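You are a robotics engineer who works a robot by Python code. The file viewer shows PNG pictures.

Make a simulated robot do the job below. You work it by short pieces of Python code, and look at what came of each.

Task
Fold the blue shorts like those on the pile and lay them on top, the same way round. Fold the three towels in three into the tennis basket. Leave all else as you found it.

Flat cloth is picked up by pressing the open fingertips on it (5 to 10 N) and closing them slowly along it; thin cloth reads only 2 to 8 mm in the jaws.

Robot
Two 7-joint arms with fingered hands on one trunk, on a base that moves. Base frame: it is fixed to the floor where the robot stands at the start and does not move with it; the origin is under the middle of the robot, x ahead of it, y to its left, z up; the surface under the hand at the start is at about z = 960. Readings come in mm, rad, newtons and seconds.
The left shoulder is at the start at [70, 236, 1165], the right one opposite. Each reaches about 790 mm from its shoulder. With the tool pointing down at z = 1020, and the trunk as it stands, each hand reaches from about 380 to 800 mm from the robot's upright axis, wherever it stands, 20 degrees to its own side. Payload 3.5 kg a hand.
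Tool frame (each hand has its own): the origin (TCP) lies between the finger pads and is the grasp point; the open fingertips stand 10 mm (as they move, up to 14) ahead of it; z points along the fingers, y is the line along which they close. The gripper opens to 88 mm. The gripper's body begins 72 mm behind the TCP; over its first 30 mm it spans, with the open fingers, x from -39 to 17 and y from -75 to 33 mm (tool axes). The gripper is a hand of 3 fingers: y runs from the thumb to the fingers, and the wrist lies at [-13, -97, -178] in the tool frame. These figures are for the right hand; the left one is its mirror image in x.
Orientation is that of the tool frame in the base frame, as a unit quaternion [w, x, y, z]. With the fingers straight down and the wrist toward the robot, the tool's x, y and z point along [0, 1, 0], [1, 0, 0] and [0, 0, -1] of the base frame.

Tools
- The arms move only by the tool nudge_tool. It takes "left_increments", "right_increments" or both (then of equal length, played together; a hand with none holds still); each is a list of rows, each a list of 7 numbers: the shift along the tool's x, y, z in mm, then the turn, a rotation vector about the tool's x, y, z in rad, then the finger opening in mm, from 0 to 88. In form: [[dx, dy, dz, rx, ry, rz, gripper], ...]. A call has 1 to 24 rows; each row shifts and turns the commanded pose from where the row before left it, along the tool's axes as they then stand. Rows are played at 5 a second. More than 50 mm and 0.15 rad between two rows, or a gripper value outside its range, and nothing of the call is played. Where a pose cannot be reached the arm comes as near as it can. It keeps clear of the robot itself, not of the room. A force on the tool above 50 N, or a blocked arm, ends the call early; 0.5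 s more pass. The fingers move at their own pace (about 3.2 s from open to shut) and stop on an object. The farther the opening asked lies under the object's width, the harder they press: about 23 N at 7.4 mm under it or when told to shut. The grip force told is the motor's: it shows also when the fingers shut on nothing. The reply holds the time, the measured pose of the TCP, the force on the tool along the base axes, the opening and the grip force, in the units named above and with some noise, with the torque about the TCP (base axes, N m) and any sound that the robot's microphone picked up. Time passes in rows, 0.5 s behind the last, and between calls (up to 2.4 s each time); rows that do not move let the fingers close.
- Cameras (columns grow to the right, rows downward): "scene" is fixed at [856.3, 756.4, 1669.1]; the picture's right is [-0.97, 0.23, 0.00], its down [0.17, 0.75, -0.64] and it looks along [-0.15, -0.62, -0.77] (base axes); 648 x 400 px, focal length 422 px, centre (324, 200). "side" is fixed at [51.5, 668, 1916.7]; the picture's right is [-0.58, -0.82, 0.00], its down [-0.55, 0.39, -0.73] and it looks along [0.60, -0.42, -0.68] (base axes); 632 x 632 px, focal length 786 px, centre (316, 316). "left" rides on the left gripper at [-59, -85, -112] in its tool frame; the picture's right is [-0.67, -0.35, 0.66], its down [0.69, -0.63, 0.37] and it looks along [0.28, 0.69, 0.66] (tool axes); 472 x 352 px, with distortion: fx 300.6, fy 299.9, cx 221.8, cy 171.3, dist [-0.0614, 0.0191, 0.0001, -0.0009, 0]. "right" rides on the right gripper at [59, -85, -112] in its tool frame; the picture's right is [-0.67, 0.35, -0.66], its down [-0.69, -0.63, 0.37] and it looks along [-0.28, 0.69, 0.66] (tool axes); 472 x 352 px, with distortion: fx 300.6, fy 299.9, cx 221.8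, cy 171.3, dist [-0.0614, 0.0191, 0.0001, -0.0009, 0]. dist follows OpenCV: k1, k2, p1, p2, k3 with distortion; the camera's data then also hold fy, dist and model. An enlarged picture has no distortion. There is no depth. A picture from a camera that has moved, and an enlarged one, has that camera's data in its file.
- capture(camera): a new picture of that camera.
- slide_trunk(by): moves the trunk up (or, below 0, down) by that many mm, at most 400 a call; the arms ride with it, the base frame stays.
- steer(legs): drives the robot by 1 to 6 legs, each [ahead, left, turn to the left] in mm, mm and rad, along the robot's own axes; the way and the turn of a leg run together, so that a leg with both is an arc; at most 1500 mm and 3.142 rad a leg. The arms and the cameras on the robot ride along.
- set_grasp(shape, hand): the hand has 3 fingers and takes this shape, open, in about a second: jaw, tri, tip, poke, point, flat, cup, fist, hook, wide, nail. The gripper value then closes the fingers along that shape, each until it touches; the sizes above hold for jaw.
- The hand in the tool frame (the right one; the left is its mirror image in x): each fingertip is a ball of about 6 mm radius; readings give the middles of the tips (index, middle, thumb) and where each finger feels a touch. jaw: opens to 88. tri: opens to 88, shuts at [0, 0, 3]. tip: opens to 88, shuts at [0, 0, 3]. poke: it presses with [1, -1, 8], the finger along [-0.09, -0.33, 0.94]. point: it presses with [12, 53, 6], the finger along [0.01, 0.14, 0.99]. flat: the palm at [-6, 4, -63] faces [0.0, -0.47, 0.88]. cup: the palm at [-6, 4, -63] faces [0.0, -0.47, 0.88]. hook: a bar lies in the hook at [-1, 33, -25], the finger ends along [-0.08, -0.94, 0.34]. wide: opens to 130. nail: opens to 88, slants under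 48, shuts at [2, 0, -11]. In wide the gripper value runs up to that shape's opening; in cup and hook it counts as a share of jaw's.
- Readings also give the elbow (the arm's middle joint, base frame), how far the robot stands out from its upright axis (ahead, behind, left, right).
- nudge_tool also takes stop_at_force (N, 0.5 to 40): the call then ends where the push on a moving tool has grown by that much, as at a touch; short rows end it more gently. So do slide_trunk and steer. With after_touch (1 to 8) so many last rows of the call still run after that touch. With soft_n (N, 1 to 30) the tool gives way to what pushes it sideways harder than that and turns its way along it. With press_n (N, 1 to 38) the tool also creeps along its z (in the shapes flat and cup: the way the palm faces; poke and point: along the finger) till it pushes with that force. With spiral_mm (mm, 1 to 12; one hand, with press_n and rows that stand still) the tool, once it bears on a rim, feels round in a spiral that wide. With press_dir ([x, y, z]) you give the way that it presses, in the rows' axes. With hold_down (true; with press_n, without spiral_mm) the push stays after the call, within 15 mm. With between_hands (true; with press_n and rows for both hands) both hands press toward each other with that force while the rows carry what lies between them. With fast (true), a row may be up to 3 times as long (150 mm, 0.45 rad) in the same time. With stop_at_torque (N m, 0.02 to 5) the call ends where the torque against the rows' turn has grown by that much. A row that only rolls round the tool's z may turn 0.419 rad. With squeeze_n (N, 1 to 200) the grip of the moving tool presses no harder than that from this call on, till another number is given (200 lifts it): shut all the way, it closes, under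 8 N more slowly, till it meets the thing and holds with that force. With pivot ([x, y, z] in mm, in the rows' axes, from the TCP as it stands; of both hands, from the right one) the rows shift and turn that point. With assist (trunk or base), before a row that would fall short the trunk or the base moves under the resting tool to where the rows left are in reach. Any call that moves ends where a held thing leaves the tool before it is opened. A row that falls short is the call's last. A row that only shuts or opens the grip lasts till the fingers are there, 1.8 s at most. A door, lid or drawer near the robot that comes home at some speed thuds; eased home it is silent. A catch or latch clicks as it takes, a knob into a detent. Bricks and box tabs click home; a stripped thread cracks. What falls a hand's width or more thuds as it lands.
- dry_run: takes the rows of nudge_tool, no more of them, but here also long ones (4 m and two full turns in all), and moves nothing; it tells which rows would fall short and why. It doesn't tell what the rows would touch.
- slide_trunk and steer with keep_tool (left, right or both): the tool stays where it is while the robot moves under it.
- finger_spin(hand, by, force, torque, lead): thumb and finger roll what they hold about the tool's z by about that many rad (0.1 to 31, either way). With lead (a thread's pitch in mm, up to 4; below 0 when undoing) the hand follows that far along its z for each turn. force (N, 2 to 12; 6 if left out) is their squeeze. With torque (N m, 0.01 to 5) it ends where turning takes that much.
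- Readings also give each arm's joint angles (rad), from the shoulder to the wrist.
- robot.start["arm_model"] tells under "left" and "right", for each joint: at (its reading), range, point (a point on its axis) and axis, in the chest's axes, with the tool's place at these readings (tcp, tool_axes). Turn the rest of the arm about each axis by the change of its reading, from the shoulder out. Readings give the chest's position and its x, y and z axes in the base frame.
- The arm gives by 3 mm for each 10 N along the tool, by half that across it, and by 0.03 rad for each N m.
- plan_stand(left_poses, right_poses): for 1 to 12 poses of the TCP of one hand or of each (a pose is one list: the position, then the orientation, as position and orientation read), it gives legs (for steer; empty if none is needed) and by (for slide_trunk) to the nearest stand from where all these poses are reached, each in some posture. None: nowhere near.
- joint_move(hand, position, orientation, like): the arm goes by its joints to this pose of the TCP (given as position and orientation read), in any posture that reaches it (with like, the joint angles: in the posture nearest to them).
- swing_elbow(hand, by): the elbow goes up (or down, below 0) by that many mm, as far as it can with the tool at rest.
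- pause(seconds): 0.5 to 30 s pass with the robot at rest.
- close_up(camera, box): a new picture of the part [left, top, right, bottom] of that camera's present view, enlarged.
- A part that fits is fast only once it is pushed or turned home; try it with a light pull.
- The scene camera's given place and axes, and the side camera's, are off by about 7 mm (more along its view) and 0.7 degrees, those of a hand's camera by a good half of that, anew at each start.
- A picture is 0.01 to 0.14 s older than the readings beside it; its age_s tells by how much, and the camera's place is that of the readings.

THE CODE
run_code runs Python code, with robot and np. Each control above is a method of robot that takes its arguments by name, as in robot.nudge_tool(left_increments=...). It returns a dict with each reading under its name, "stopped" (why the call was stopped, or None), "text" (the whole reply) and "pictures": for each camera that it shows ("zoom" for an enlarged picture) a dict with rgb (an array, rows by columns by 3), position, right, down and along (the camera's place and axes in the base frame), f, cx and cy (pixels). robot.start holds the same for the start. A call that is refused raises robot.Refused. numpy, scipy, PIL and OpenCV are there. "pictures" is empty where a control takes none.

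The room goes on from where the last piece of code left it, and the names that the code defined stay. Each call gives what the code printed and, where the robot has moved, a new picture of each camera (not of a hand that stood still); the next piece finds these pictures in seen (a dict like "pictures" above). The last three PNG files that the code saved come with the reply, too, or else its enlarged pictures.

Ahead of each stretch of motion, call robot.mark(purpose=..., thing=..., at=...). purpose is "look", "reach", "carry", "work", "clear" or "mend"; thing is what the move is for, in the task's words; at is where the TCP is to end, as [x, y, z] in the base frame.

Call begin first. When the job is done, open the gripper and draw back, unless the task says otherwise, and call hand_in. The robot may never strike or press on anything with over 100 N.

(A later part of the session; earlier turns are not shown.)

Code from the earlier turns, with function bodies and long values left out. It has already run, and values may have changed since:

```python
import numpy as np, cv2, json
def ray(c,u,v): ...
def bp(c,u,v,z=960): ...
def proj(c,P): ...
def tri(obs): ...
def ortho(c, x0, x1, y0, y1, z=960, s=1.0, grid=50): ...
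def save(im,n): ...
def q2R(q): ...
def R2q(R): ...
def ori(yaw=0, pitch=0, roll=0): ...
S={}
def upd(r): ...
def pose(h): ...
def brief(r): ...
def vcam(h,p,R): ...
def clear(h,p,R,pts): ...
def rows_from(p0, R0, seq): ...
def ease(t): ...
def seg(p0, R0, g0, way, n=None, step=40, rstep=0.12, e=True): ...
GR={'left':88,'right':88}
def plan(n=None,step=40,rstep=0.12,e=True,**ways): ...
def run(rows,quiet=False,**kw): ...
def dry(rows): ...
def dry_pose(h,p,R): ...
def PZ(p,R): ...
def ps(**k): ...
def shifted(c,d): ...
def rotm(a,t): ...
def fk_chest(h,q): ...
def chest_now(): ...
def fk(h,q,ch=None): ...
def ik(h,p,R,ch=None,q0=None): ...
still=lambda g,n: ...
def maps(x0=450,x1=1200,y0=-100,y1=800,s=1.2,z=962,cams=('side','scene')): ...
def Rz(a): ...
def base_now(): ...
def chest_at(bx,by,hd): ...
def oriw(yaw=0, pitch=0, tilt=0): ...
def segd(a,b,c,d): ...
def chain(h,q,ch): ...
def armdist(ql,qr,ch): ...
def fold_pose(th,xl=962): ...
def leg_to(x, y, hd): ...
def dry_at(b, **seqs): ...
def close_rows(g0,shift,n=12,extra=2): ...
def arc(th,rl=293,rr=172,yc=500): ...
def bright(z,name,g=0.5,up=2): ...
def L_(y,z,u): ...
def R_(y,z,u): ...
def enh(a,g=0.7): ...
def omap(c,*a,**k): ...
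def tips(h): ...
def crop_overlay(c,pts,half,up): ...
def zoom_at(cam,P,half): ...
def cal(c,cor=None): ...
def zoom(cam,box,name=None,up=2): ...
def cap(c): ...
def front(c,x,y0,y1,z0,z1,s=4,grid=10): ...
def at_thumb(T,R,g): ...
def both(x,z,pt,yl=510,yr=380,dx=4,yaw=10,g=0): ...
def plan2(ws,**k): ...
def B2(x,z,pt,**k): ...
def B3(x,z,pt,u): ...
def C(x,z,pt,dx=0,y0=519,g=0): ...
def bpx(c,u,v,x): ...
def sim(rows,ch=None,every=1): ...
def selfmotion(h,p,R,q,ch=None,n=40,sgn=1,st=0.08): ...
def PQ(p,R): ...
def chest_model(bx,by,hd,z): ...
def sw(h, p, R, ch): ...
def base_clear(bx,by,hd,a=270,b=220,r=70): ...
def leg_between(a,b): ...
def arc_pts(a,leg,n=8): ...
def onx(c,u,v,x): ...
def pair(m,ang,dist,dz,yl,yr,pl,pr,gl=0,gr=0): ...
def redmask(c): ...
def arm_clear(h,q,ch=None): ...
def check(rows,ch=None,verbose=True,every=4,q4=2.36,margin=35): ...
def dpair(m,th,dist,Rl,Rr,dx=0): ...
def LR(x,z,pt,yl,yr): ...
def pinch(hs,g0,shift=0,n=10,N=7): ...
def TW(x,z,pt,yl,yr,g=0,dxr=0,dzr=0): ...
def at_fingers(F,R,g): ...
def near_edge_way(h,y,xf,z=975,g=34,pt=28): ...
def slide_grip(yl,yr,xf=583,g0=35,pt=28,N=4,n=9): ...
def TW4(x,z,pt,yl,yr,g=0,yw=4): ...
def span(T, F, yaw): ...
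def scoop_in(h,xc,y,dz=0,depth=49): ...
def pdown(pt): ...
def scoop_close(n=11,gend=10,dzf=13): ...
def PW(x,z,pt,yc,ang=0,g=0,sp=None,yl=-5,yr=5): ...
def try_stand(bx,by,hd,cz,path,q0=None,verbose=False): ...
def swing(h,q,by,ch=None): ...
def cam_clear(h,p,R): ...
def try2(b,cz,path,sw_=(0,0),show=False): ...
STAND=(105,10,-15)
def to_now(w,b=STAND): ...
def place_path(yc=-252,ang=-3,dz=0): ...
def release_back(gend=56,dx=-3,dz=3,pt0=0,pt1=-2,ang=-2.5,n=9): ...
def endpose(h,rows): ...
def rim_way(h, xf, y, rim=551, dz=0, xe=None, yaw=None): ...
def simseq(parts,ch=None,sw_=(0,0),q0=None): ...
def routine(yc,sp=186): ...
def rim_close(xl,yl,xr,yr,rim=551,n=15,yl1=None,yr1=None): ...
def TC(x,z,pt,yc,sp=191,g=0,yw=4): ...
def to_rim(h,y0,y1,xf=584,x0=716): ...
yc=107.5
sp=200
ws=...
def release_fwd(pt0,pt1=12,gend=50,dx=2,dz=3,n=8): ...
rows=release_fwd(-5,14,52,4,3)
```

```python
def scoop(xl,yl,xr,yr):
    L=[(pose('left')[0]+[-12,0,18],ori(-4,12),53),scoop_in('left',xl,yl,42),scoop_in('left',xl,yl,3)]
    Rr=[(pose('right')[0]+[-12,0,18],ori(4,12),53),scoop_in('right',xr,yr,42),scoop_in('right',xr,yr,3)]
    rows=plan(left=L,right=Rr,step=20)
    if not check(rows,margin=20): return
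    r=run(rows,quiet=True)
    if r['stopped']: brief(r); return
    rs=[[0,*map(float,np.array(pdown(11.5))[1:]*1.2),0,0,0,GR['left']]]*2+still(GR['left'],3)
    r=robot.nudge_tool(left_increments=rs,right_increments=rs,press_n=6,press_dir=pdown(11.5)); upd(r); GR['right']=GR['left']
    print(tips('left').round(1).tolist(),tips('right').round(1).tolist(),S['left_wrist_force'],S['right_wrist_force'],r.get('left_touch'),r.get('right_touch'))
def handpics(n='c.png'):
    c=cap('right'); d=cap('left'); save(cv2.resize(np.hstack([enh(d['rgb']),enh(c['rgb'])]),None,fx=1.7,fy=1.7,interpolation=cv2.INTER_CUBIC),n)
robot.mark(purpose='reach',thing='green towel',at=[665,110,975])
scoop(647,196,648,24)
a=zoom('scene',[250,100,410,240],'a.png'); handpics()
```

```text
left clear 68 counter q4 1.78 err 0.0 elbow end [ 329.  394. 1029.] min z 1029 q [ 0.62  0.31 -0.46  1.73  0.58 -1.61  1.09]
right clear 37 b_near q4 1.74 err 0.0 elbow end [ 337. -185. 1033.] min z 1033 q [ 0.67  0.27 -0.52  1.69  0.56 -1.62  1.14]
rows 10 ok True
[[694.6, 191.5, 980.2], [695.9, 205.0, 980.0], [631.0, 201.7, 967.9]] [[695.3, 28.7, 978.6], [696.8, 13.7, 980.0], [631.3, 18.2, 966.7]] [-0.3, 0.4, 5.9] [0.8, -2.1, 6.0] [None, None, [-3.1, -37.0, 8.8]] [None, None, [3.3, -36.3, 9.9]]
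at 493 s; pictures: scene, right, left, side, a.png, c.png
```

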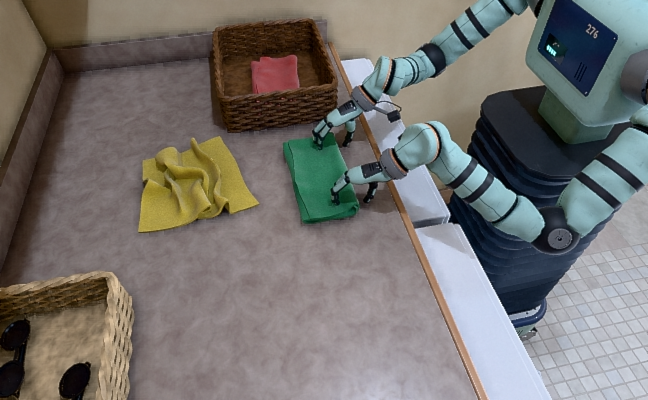

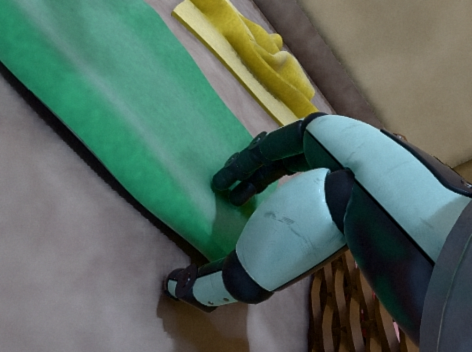

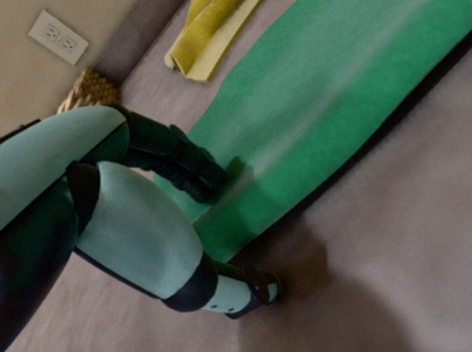

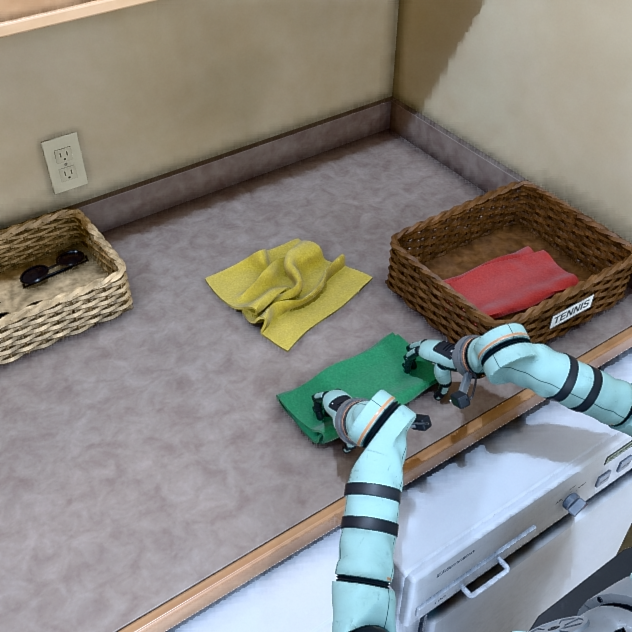

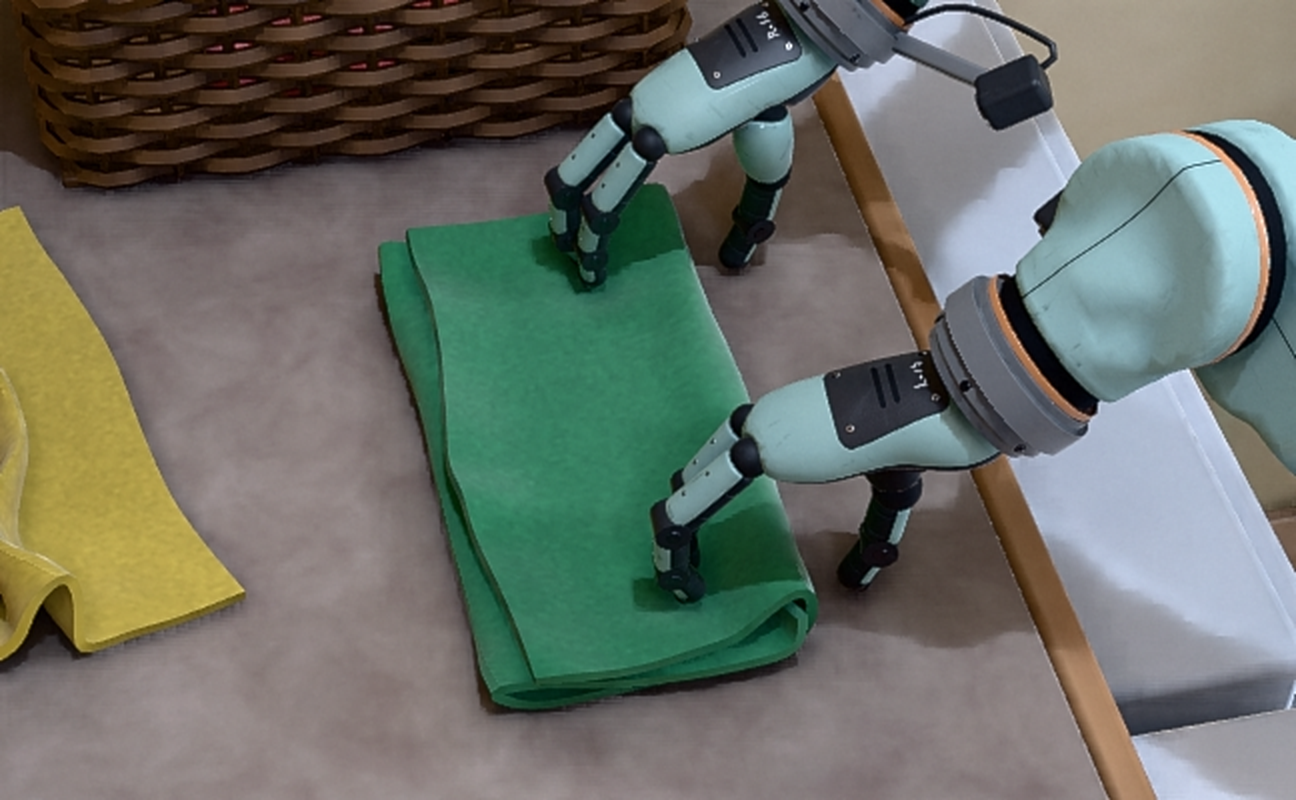

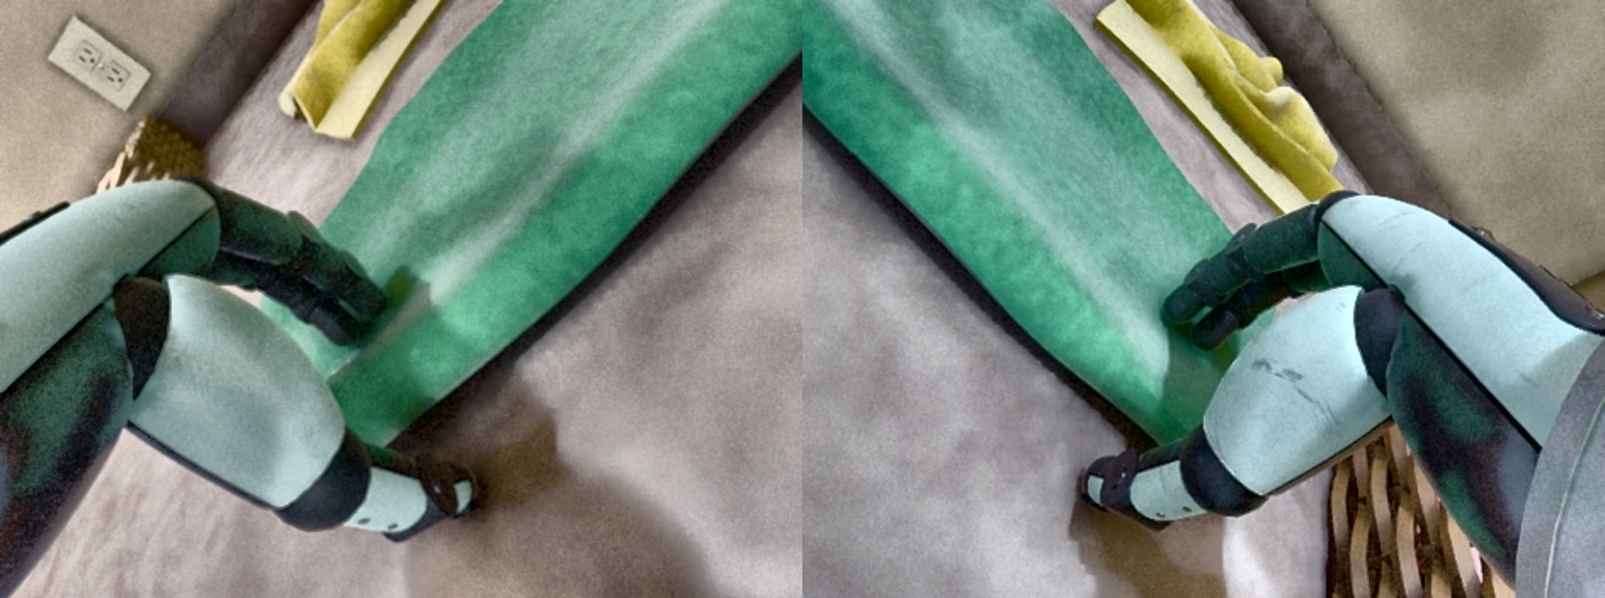

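```python
rows=scoop_close(n=11,gend=11,dzf=11.5)
if check(rows,margin=20):
    run(rows)
    print(tips('left').round(1).tolist(),tips('right').round(1).tolist())
    a=zoom('scene',[250,100,410,240],'a.png'); handpics()
```

```text
left clear 40 counter q4 1.75 err 0.0 elbow end [ 300.  418. 1016.] min z 1016 q [ 0.52  0.38 -0.6   1.75  0.09 -1.16  1.19]
right clear 41 counter q4 1.71 err 0.0 elbow end [ 311. -211. 1021.] min z 1021 q [ 0.58  0.35 -0.67  1.71  0.07 -1.2   1.26]
rows 13 ok True
t 496.9 stopped: None
  left [678.7, 196.8, 973.9] y [ 0.85 -0.07  0.53] z [ 0.53 -0.04 -0.85] F [-0.9, -0.6, 3.1] w 11.3 gf 23.3 elbow [298.0, 417.0, 1014.0]
  right [679.2, 22.6, 976.0] y [0.85 0.08 0.52] z [ 0.52  0.05 -0.85] F [-0.7, 0.9, 3.1] w 10.8 gf 23.3 elbow [309.0, -209.0, 1019.0]
  base [104.8, 96.8, -0.007] chest [90.5, 98.2, 1257.0] trunk [-332.0, 123.0]
   left_mean force : [-0.98, -0.15, 3.17]
   right_mean force : [-0.73, 0.54, 3.05]
   left joints allow a turn about the tool's z of : [1.222, -0.873]
   right joints allow a turn about the tool's z of : [0.873, -1.222]
   stops so far : 3
[[689.6, 195.6, 976.3], [690.3, 205.1, 977.6], [675.6, 197.5, 971.4]] [[689.7, 29.5, 979.3], [691.9, 13.7, 979.6], [675.8, 23.4, 974.7]]
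at 497 s; pictures: scene, right, left, side, a.png, c.png
```

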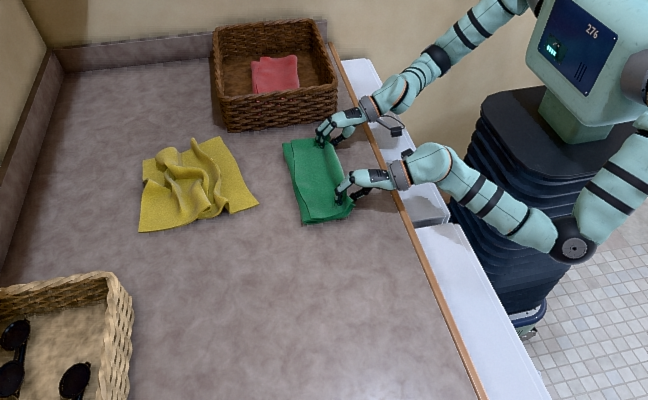

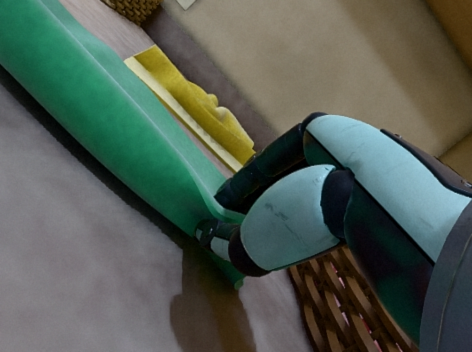

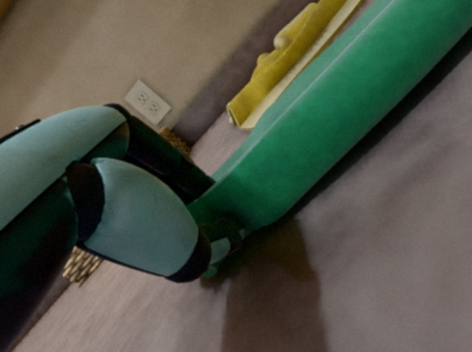

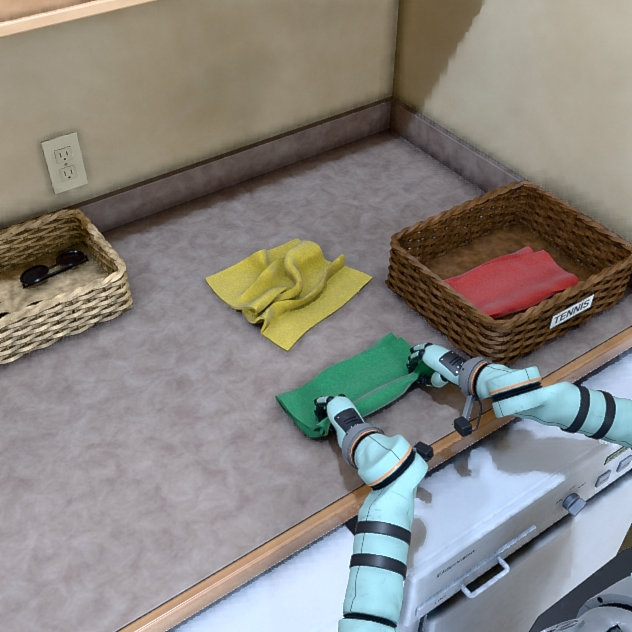

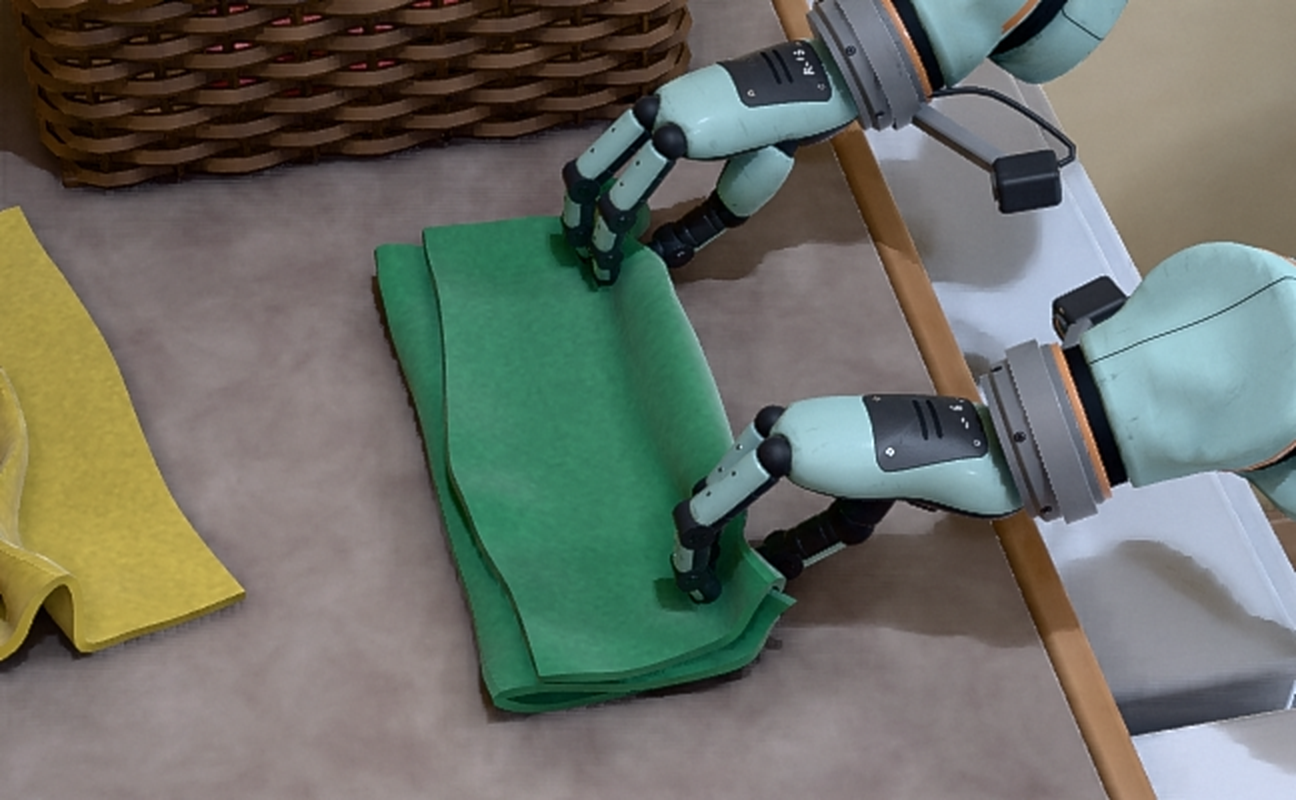

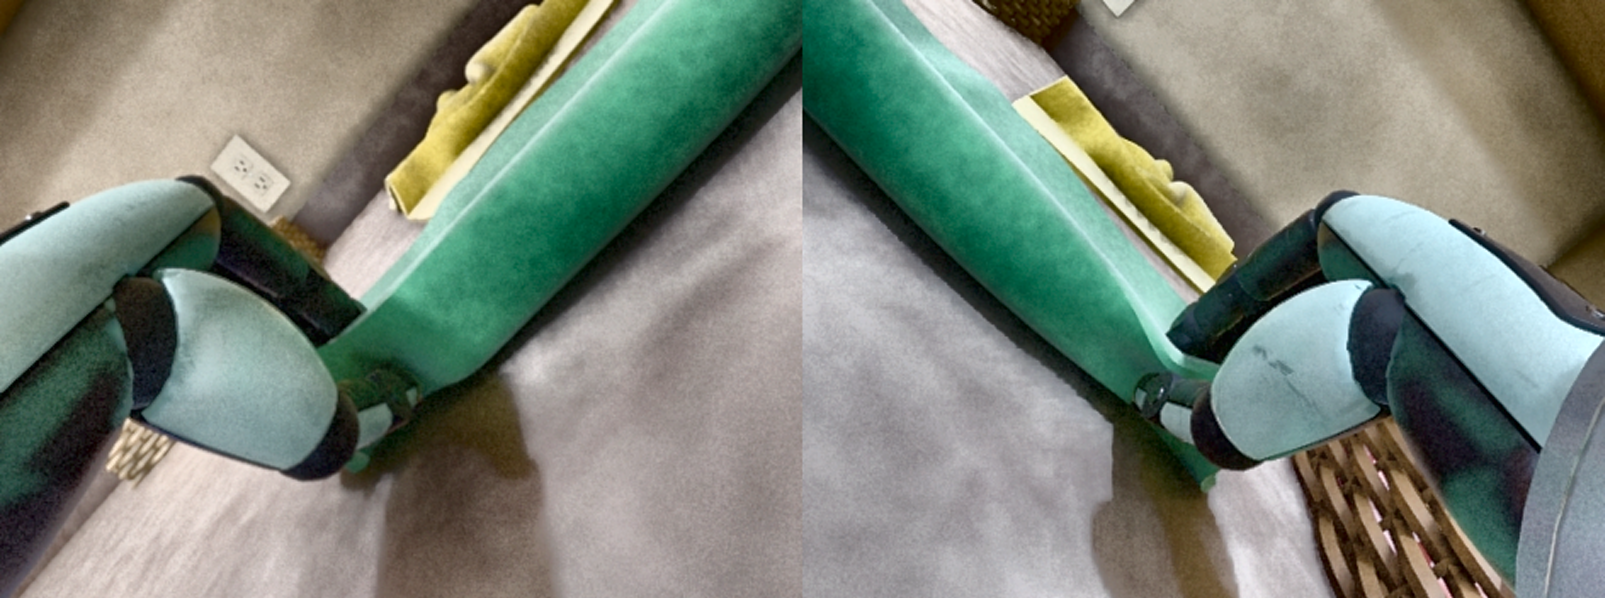

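```python
SP=175
def place2(xfar,ztop,yc=-257,ang=-2.5):
    dz=ztop-964; x=xfar-826
    return [PW(782+x*0.3,1222+dz*0.2,33,yc,ang),PW(799+x,1125+dz,33,yc,ang),PW(800+x,1086+dz,32,yc,ang),PW(789+x,1053+dz,24,yc,ang),PW(763+x,1016+dz,12,yc,ang),PW(736+x,990+dz,2,yc,ang)]
path=place2(828,983)
w=to_now(path[0]); print(w[0][0],w[1][0])
ws=[PW(684,996,31,110),PW(708,1045,31,110),PW(745,1110,31,106,ang=1),PW(795,1195,32,75,ang=6),w]
rows=plan2(ws,step=22)
if check(rows,margin=20):
    robot.mark(purpose='carry',thing='green towel',at=[738,-257,1009])
    run(rows)
    bn,t=base_now(); e=np.array(S['right_elbow']); print('elbow at stand',np.array([STAND[0],STAND[1],0])+Rz(STAND[2]-t)@(e-bn))
    try2(STAND,1257,path)
    a=zoom('scene',[180,20,360,180],'a.png'); bright(a,'a.png',g=0.8)
```

```text
[ 809.48059045   94.7667163  1225.8       ] [ 846.16064207  -76.34603545 1226.8       ]
left clear 48 counter q4 1.77 err 0.0 elbow end [ 436.  264. 1209.] min z 1017 q [ 1.38  0.08 -0.44  1.    0.26 -1.48  1.29]
right clear 51 counter q4 1.73 err 0.0 elbow end [ 429. -223. 1206.] min z 1021 q [ 1.23  0.55 -0.37  1.07  0.99 -1.    0.39]
rows 20 ok True
t 502.2 stopped: None
  left [810.5, 95.8, 1224.0] y [0.84 0.1  0.54] z [ 0.54  0.07 -0.84] F [-1.2, 0.8, -0.7] w 11.0 gf 22.7 elbow [440.0, 273.0, 1211.0]
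  right [845.9, -77.5, 1225.5] y [0.8  0.24 0.55] z [ 0.53  0.16 -0.84] F [-0.6, 0.9, 1.6] w 9.2 gf 22.9 elbow [428.0, -228.0, 1204.0]
  base [104.8, 96.8, -0.007] chest [93.2, 97.2, 1256.9] trunk [-332.0, 123.0]
   left joints allow a turn about the tool's z of : [1.571, -0.524]
   right joints allow a turn about the tool's z of : [1.571, -0.698]
   stops so far : 3
elbow at stand [ 335.89887067 -385.77644134 1204.        ]
(105, 10, -15) 1257 (23, 407, -257)
  left sw 575 err 0 cam 32 b_near:58 b_left:58 elbow [ 474.   93. 1211.]->[ 474.   93. 1211.]->[ 448.   69. 1173.] q [ 1.28 -0.03 -0.46  0.63  0.52 -1.42  1.23]
  right sw 567 err 0 cam 32 wall:18 b_near:61 elbow [ 339. -383. 1207.]->[ 339. -383. 1207.]->[ 345. -350. 1170.] q [ 1.16  0.41 -0.49  0.74  1.12 -1.19  0.31]
at 503 s; pictures: scene, right, left, side, a.png
```

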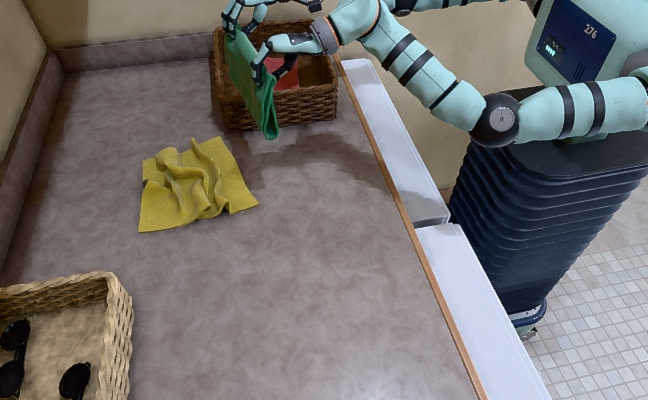

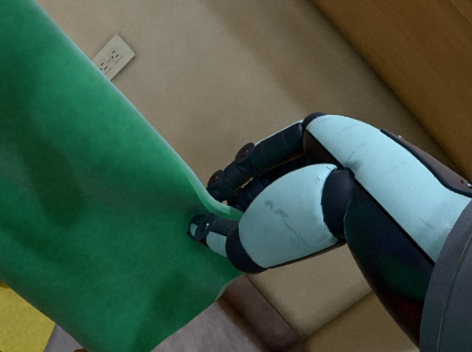

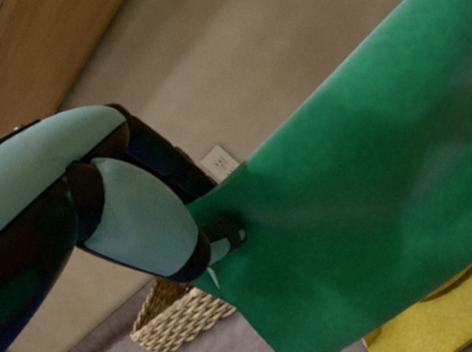

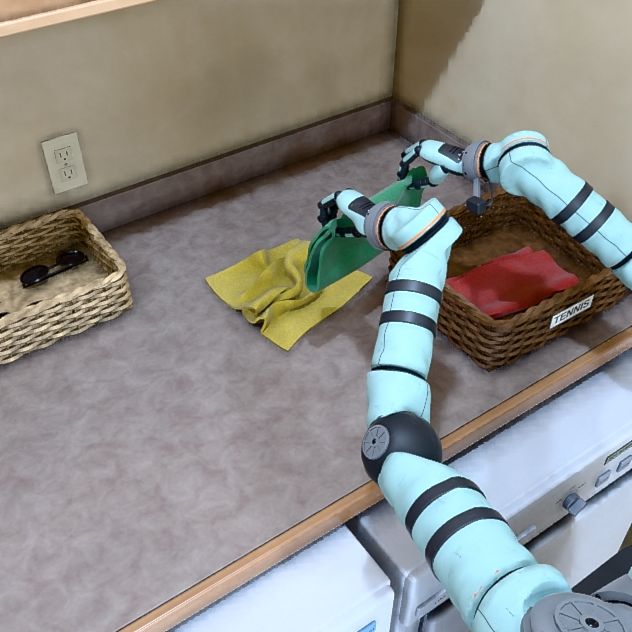

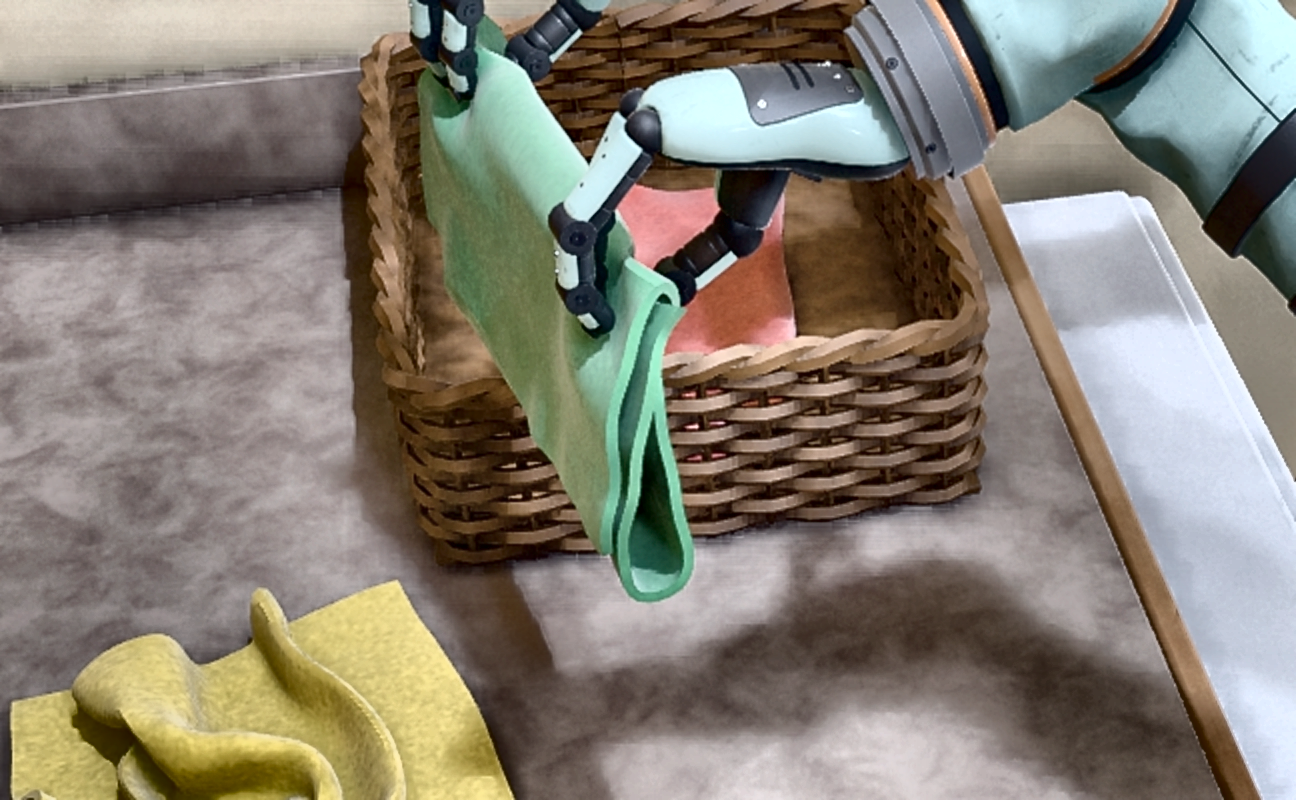

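```python
r=robot.swing_elbow(hand='right',by=-30); upd(r)
bn,t=base_now(); e=np.array(S['right_elbow']); es=np.array([STAND[0],STAND[1],0])+Rz(STAND[2]-t)@(e-bn); print('elbow at stand',es)
if es[1]>-368:
    r=robot.steer(legs=[leg_to(*STAND)]); brief(r)
    a=zoom('scene',[180,0,440,160],'a.png'); b=zoom('side',[375,100,632,380],'b.png')
```

```text
elbow at stand [ 348.12790961 -350.72718163 1180.        ]
t 505.4 stopped: None
  left [787.4, -169.5, 1224.4] y [ 0.83 -0.11  0.54] z [ 0.54 -0.07 -0.84] F [0.0, 1.8, -0.9] w 11.0 gf 23.5 elbow [473.0, 96.0, 1211.0]
  right [777.3, -345.1, 1225.3] y [0.84 0.03 0.55] z [ 0.55  0.02 -0.84] F [0.0, 0.0, 0.8] w 9.0 gf 22.5 elbow [348.0, -350.0, 1179.0]
  base [107.7, 12.7, -0.257] chest [93.2, 12.3, 1256.7] trunk [-332.0, 123.0]
   stops so far : 3
at 506 s; pictures: scene, right, left, side, a.png, b.png
```

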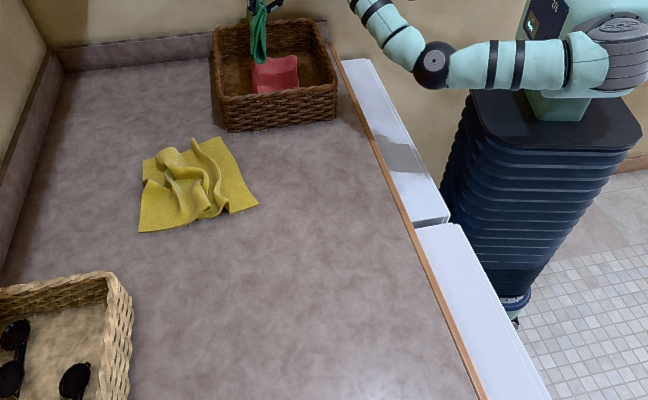

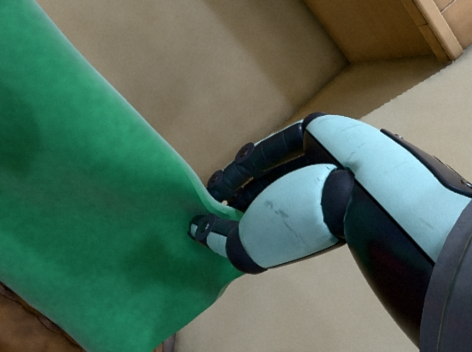

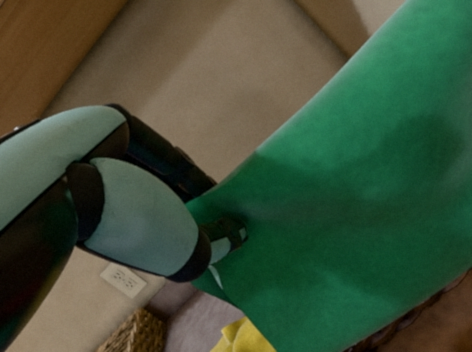

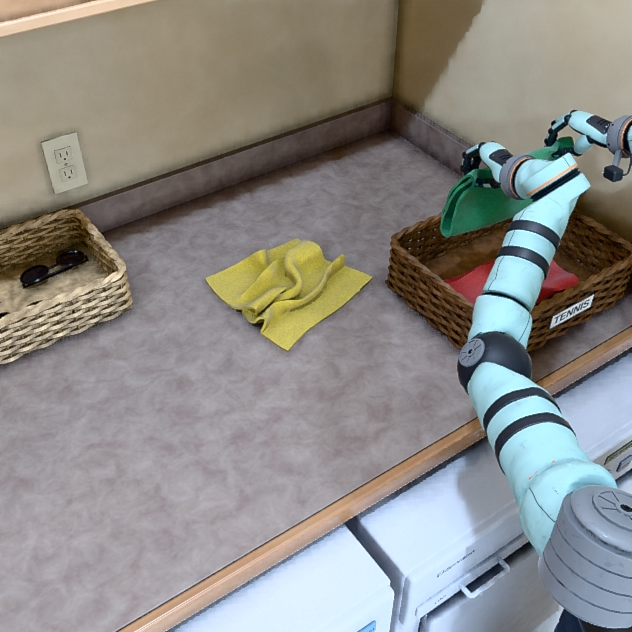

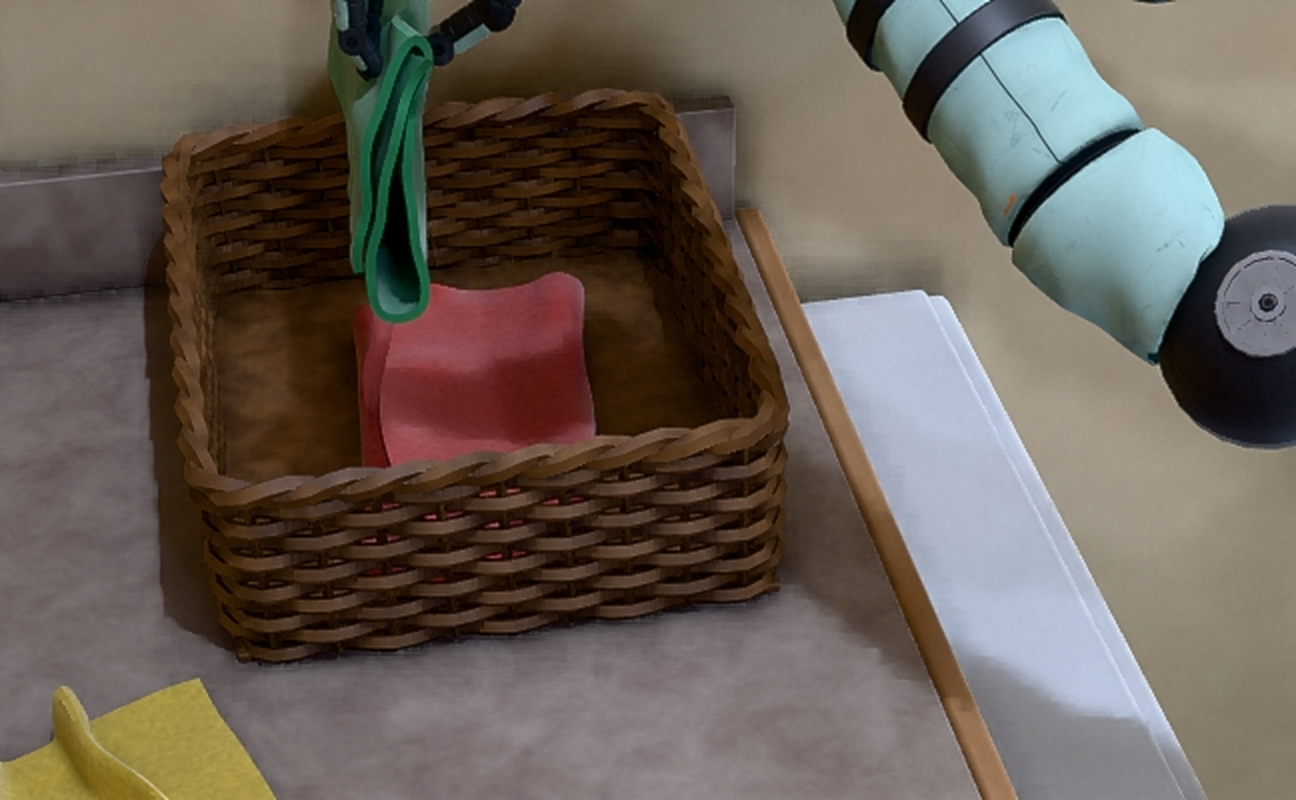

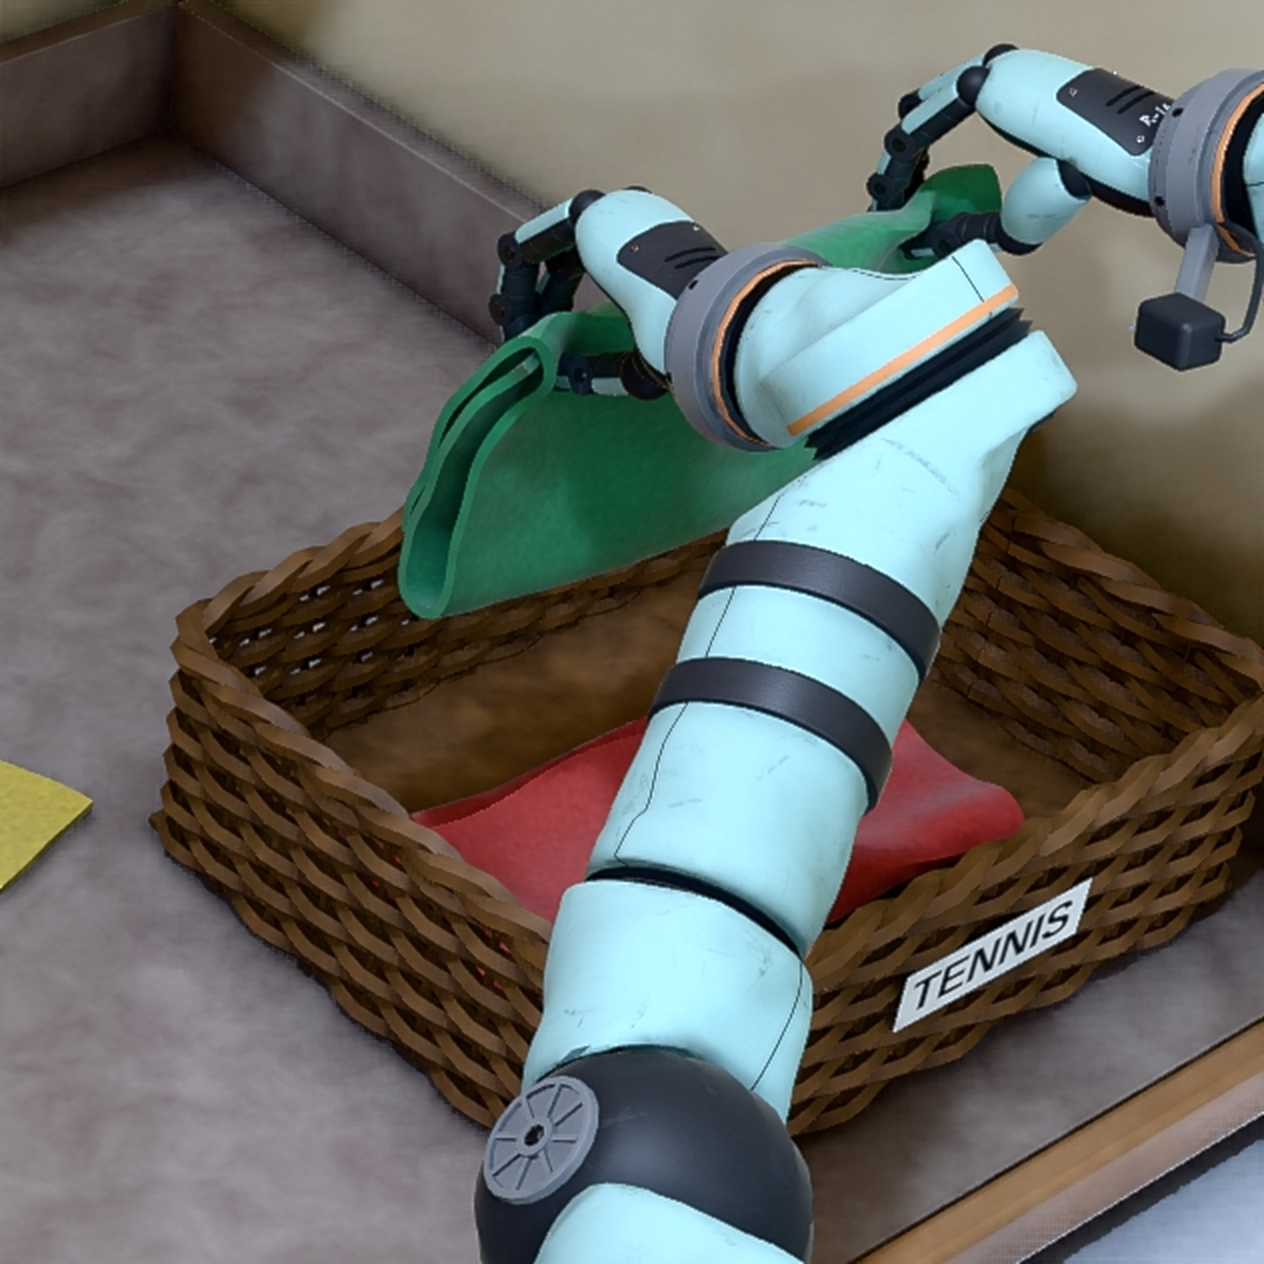

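```python
print('green bottom',tri([(a,398/2,321/2),(b,428/2,617/2)]),'top',tri([(a,418/2,40/2),(b,533/2,337/2)]))
print('red near-right crease',tri([(a,572/2,274/2),(b,1008/2,790/2)]))
for n,(u,v) in{'far crease R':(356,310),'far crease mid':(360,440),'near mid':(596,430),'near R':(584,300)}.items(): print(n,bp(a,u/2,v/2,980).round())
```

```text
green bottom (array([ 802.67843796, -139.61200872, 1115.13373078]), [0.5791288253540529, 0.5791288253541319]) top (array([ 778.78229516, -146.7676963 , 1245.84063771]), [1.7085748322856034, 1.7085748322854095])
red near-right crease (array([ 685.43593472, -368.97613867,  993.26974207]), [3.8009683993903183, 3.8009683993904155])
far crease R [ 813. -374.  980.]
far crease mid [ 826. -245.  980.]
near mid [ 697. -225.  980.]
near R [ 680. -354.  980.]
at 506 s; pictures: none, as the robot has not moved
```

```python
yc=-257; an=-5
ws=[PW(801,1140,33,yc,an),PW(805,1096,32,yc,an),PW(793,1066,24,yc,an),PW(766,1033,12,yc,an),PW(741,1012,3,yc,an)]
rows=plan2(ws,step=19)
if check(rows,margin=8):
    robot.mark(purpose='carry',thing='green towel',at=[741,-257,1012])
    run(rows)
    a=zoom('scene',[200,0,360,120],'a.png'); b=zoom('side',[375,160,632,380],'b.png'); handpics()
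```

```text
left clear 27 b_left q4 1.01 err 0.0 elbow end [ 451.   74. 1172.] min z 1170 q [ 1.28 -0.01 -0.48  0.67  0.55 -1.4   1.18]
right clear 31 b_near q4 1.09 err 0.0 elbow end [ 342. -332. 1140.] min z 1139 q [ 1.08  0.3  -0.15  0.85  0.85 -1.34  0.33]
rows 16 ok True
t 510.1 stopped: None
  left [749.3, -168.6, 1011.6] y [ 0.98 -0.17  0.05] z [ 0.05 -0.01 -1.  ] F [1.7, 0.8, -0.7] w 9.0 gf 23.0 elbow [448.0, 74.0, 1171.0]
  right [734.0, -344.5, 1013.4] y [1.   0.   0.05] z [ 0.05 -0.   -1.  ] F [0.9, 1.4, 2.4] w 8.7 gf 23.1 elbow [342.0, -328.0, 1142.0]
  base [107.7, 13.0, -0.257] chest [93.9, 14.4, 1256.7] trunk [-332.0, 123.0]
   left joints allow a turn about the tool's z of : [0.873, -0.175]
   right joints allow a turn about the tool's z of : [1.047, -0.524]
   stops so far : 3
at 510 s; pictures: scene, right, left, side, a.png, b.png, c.png
```

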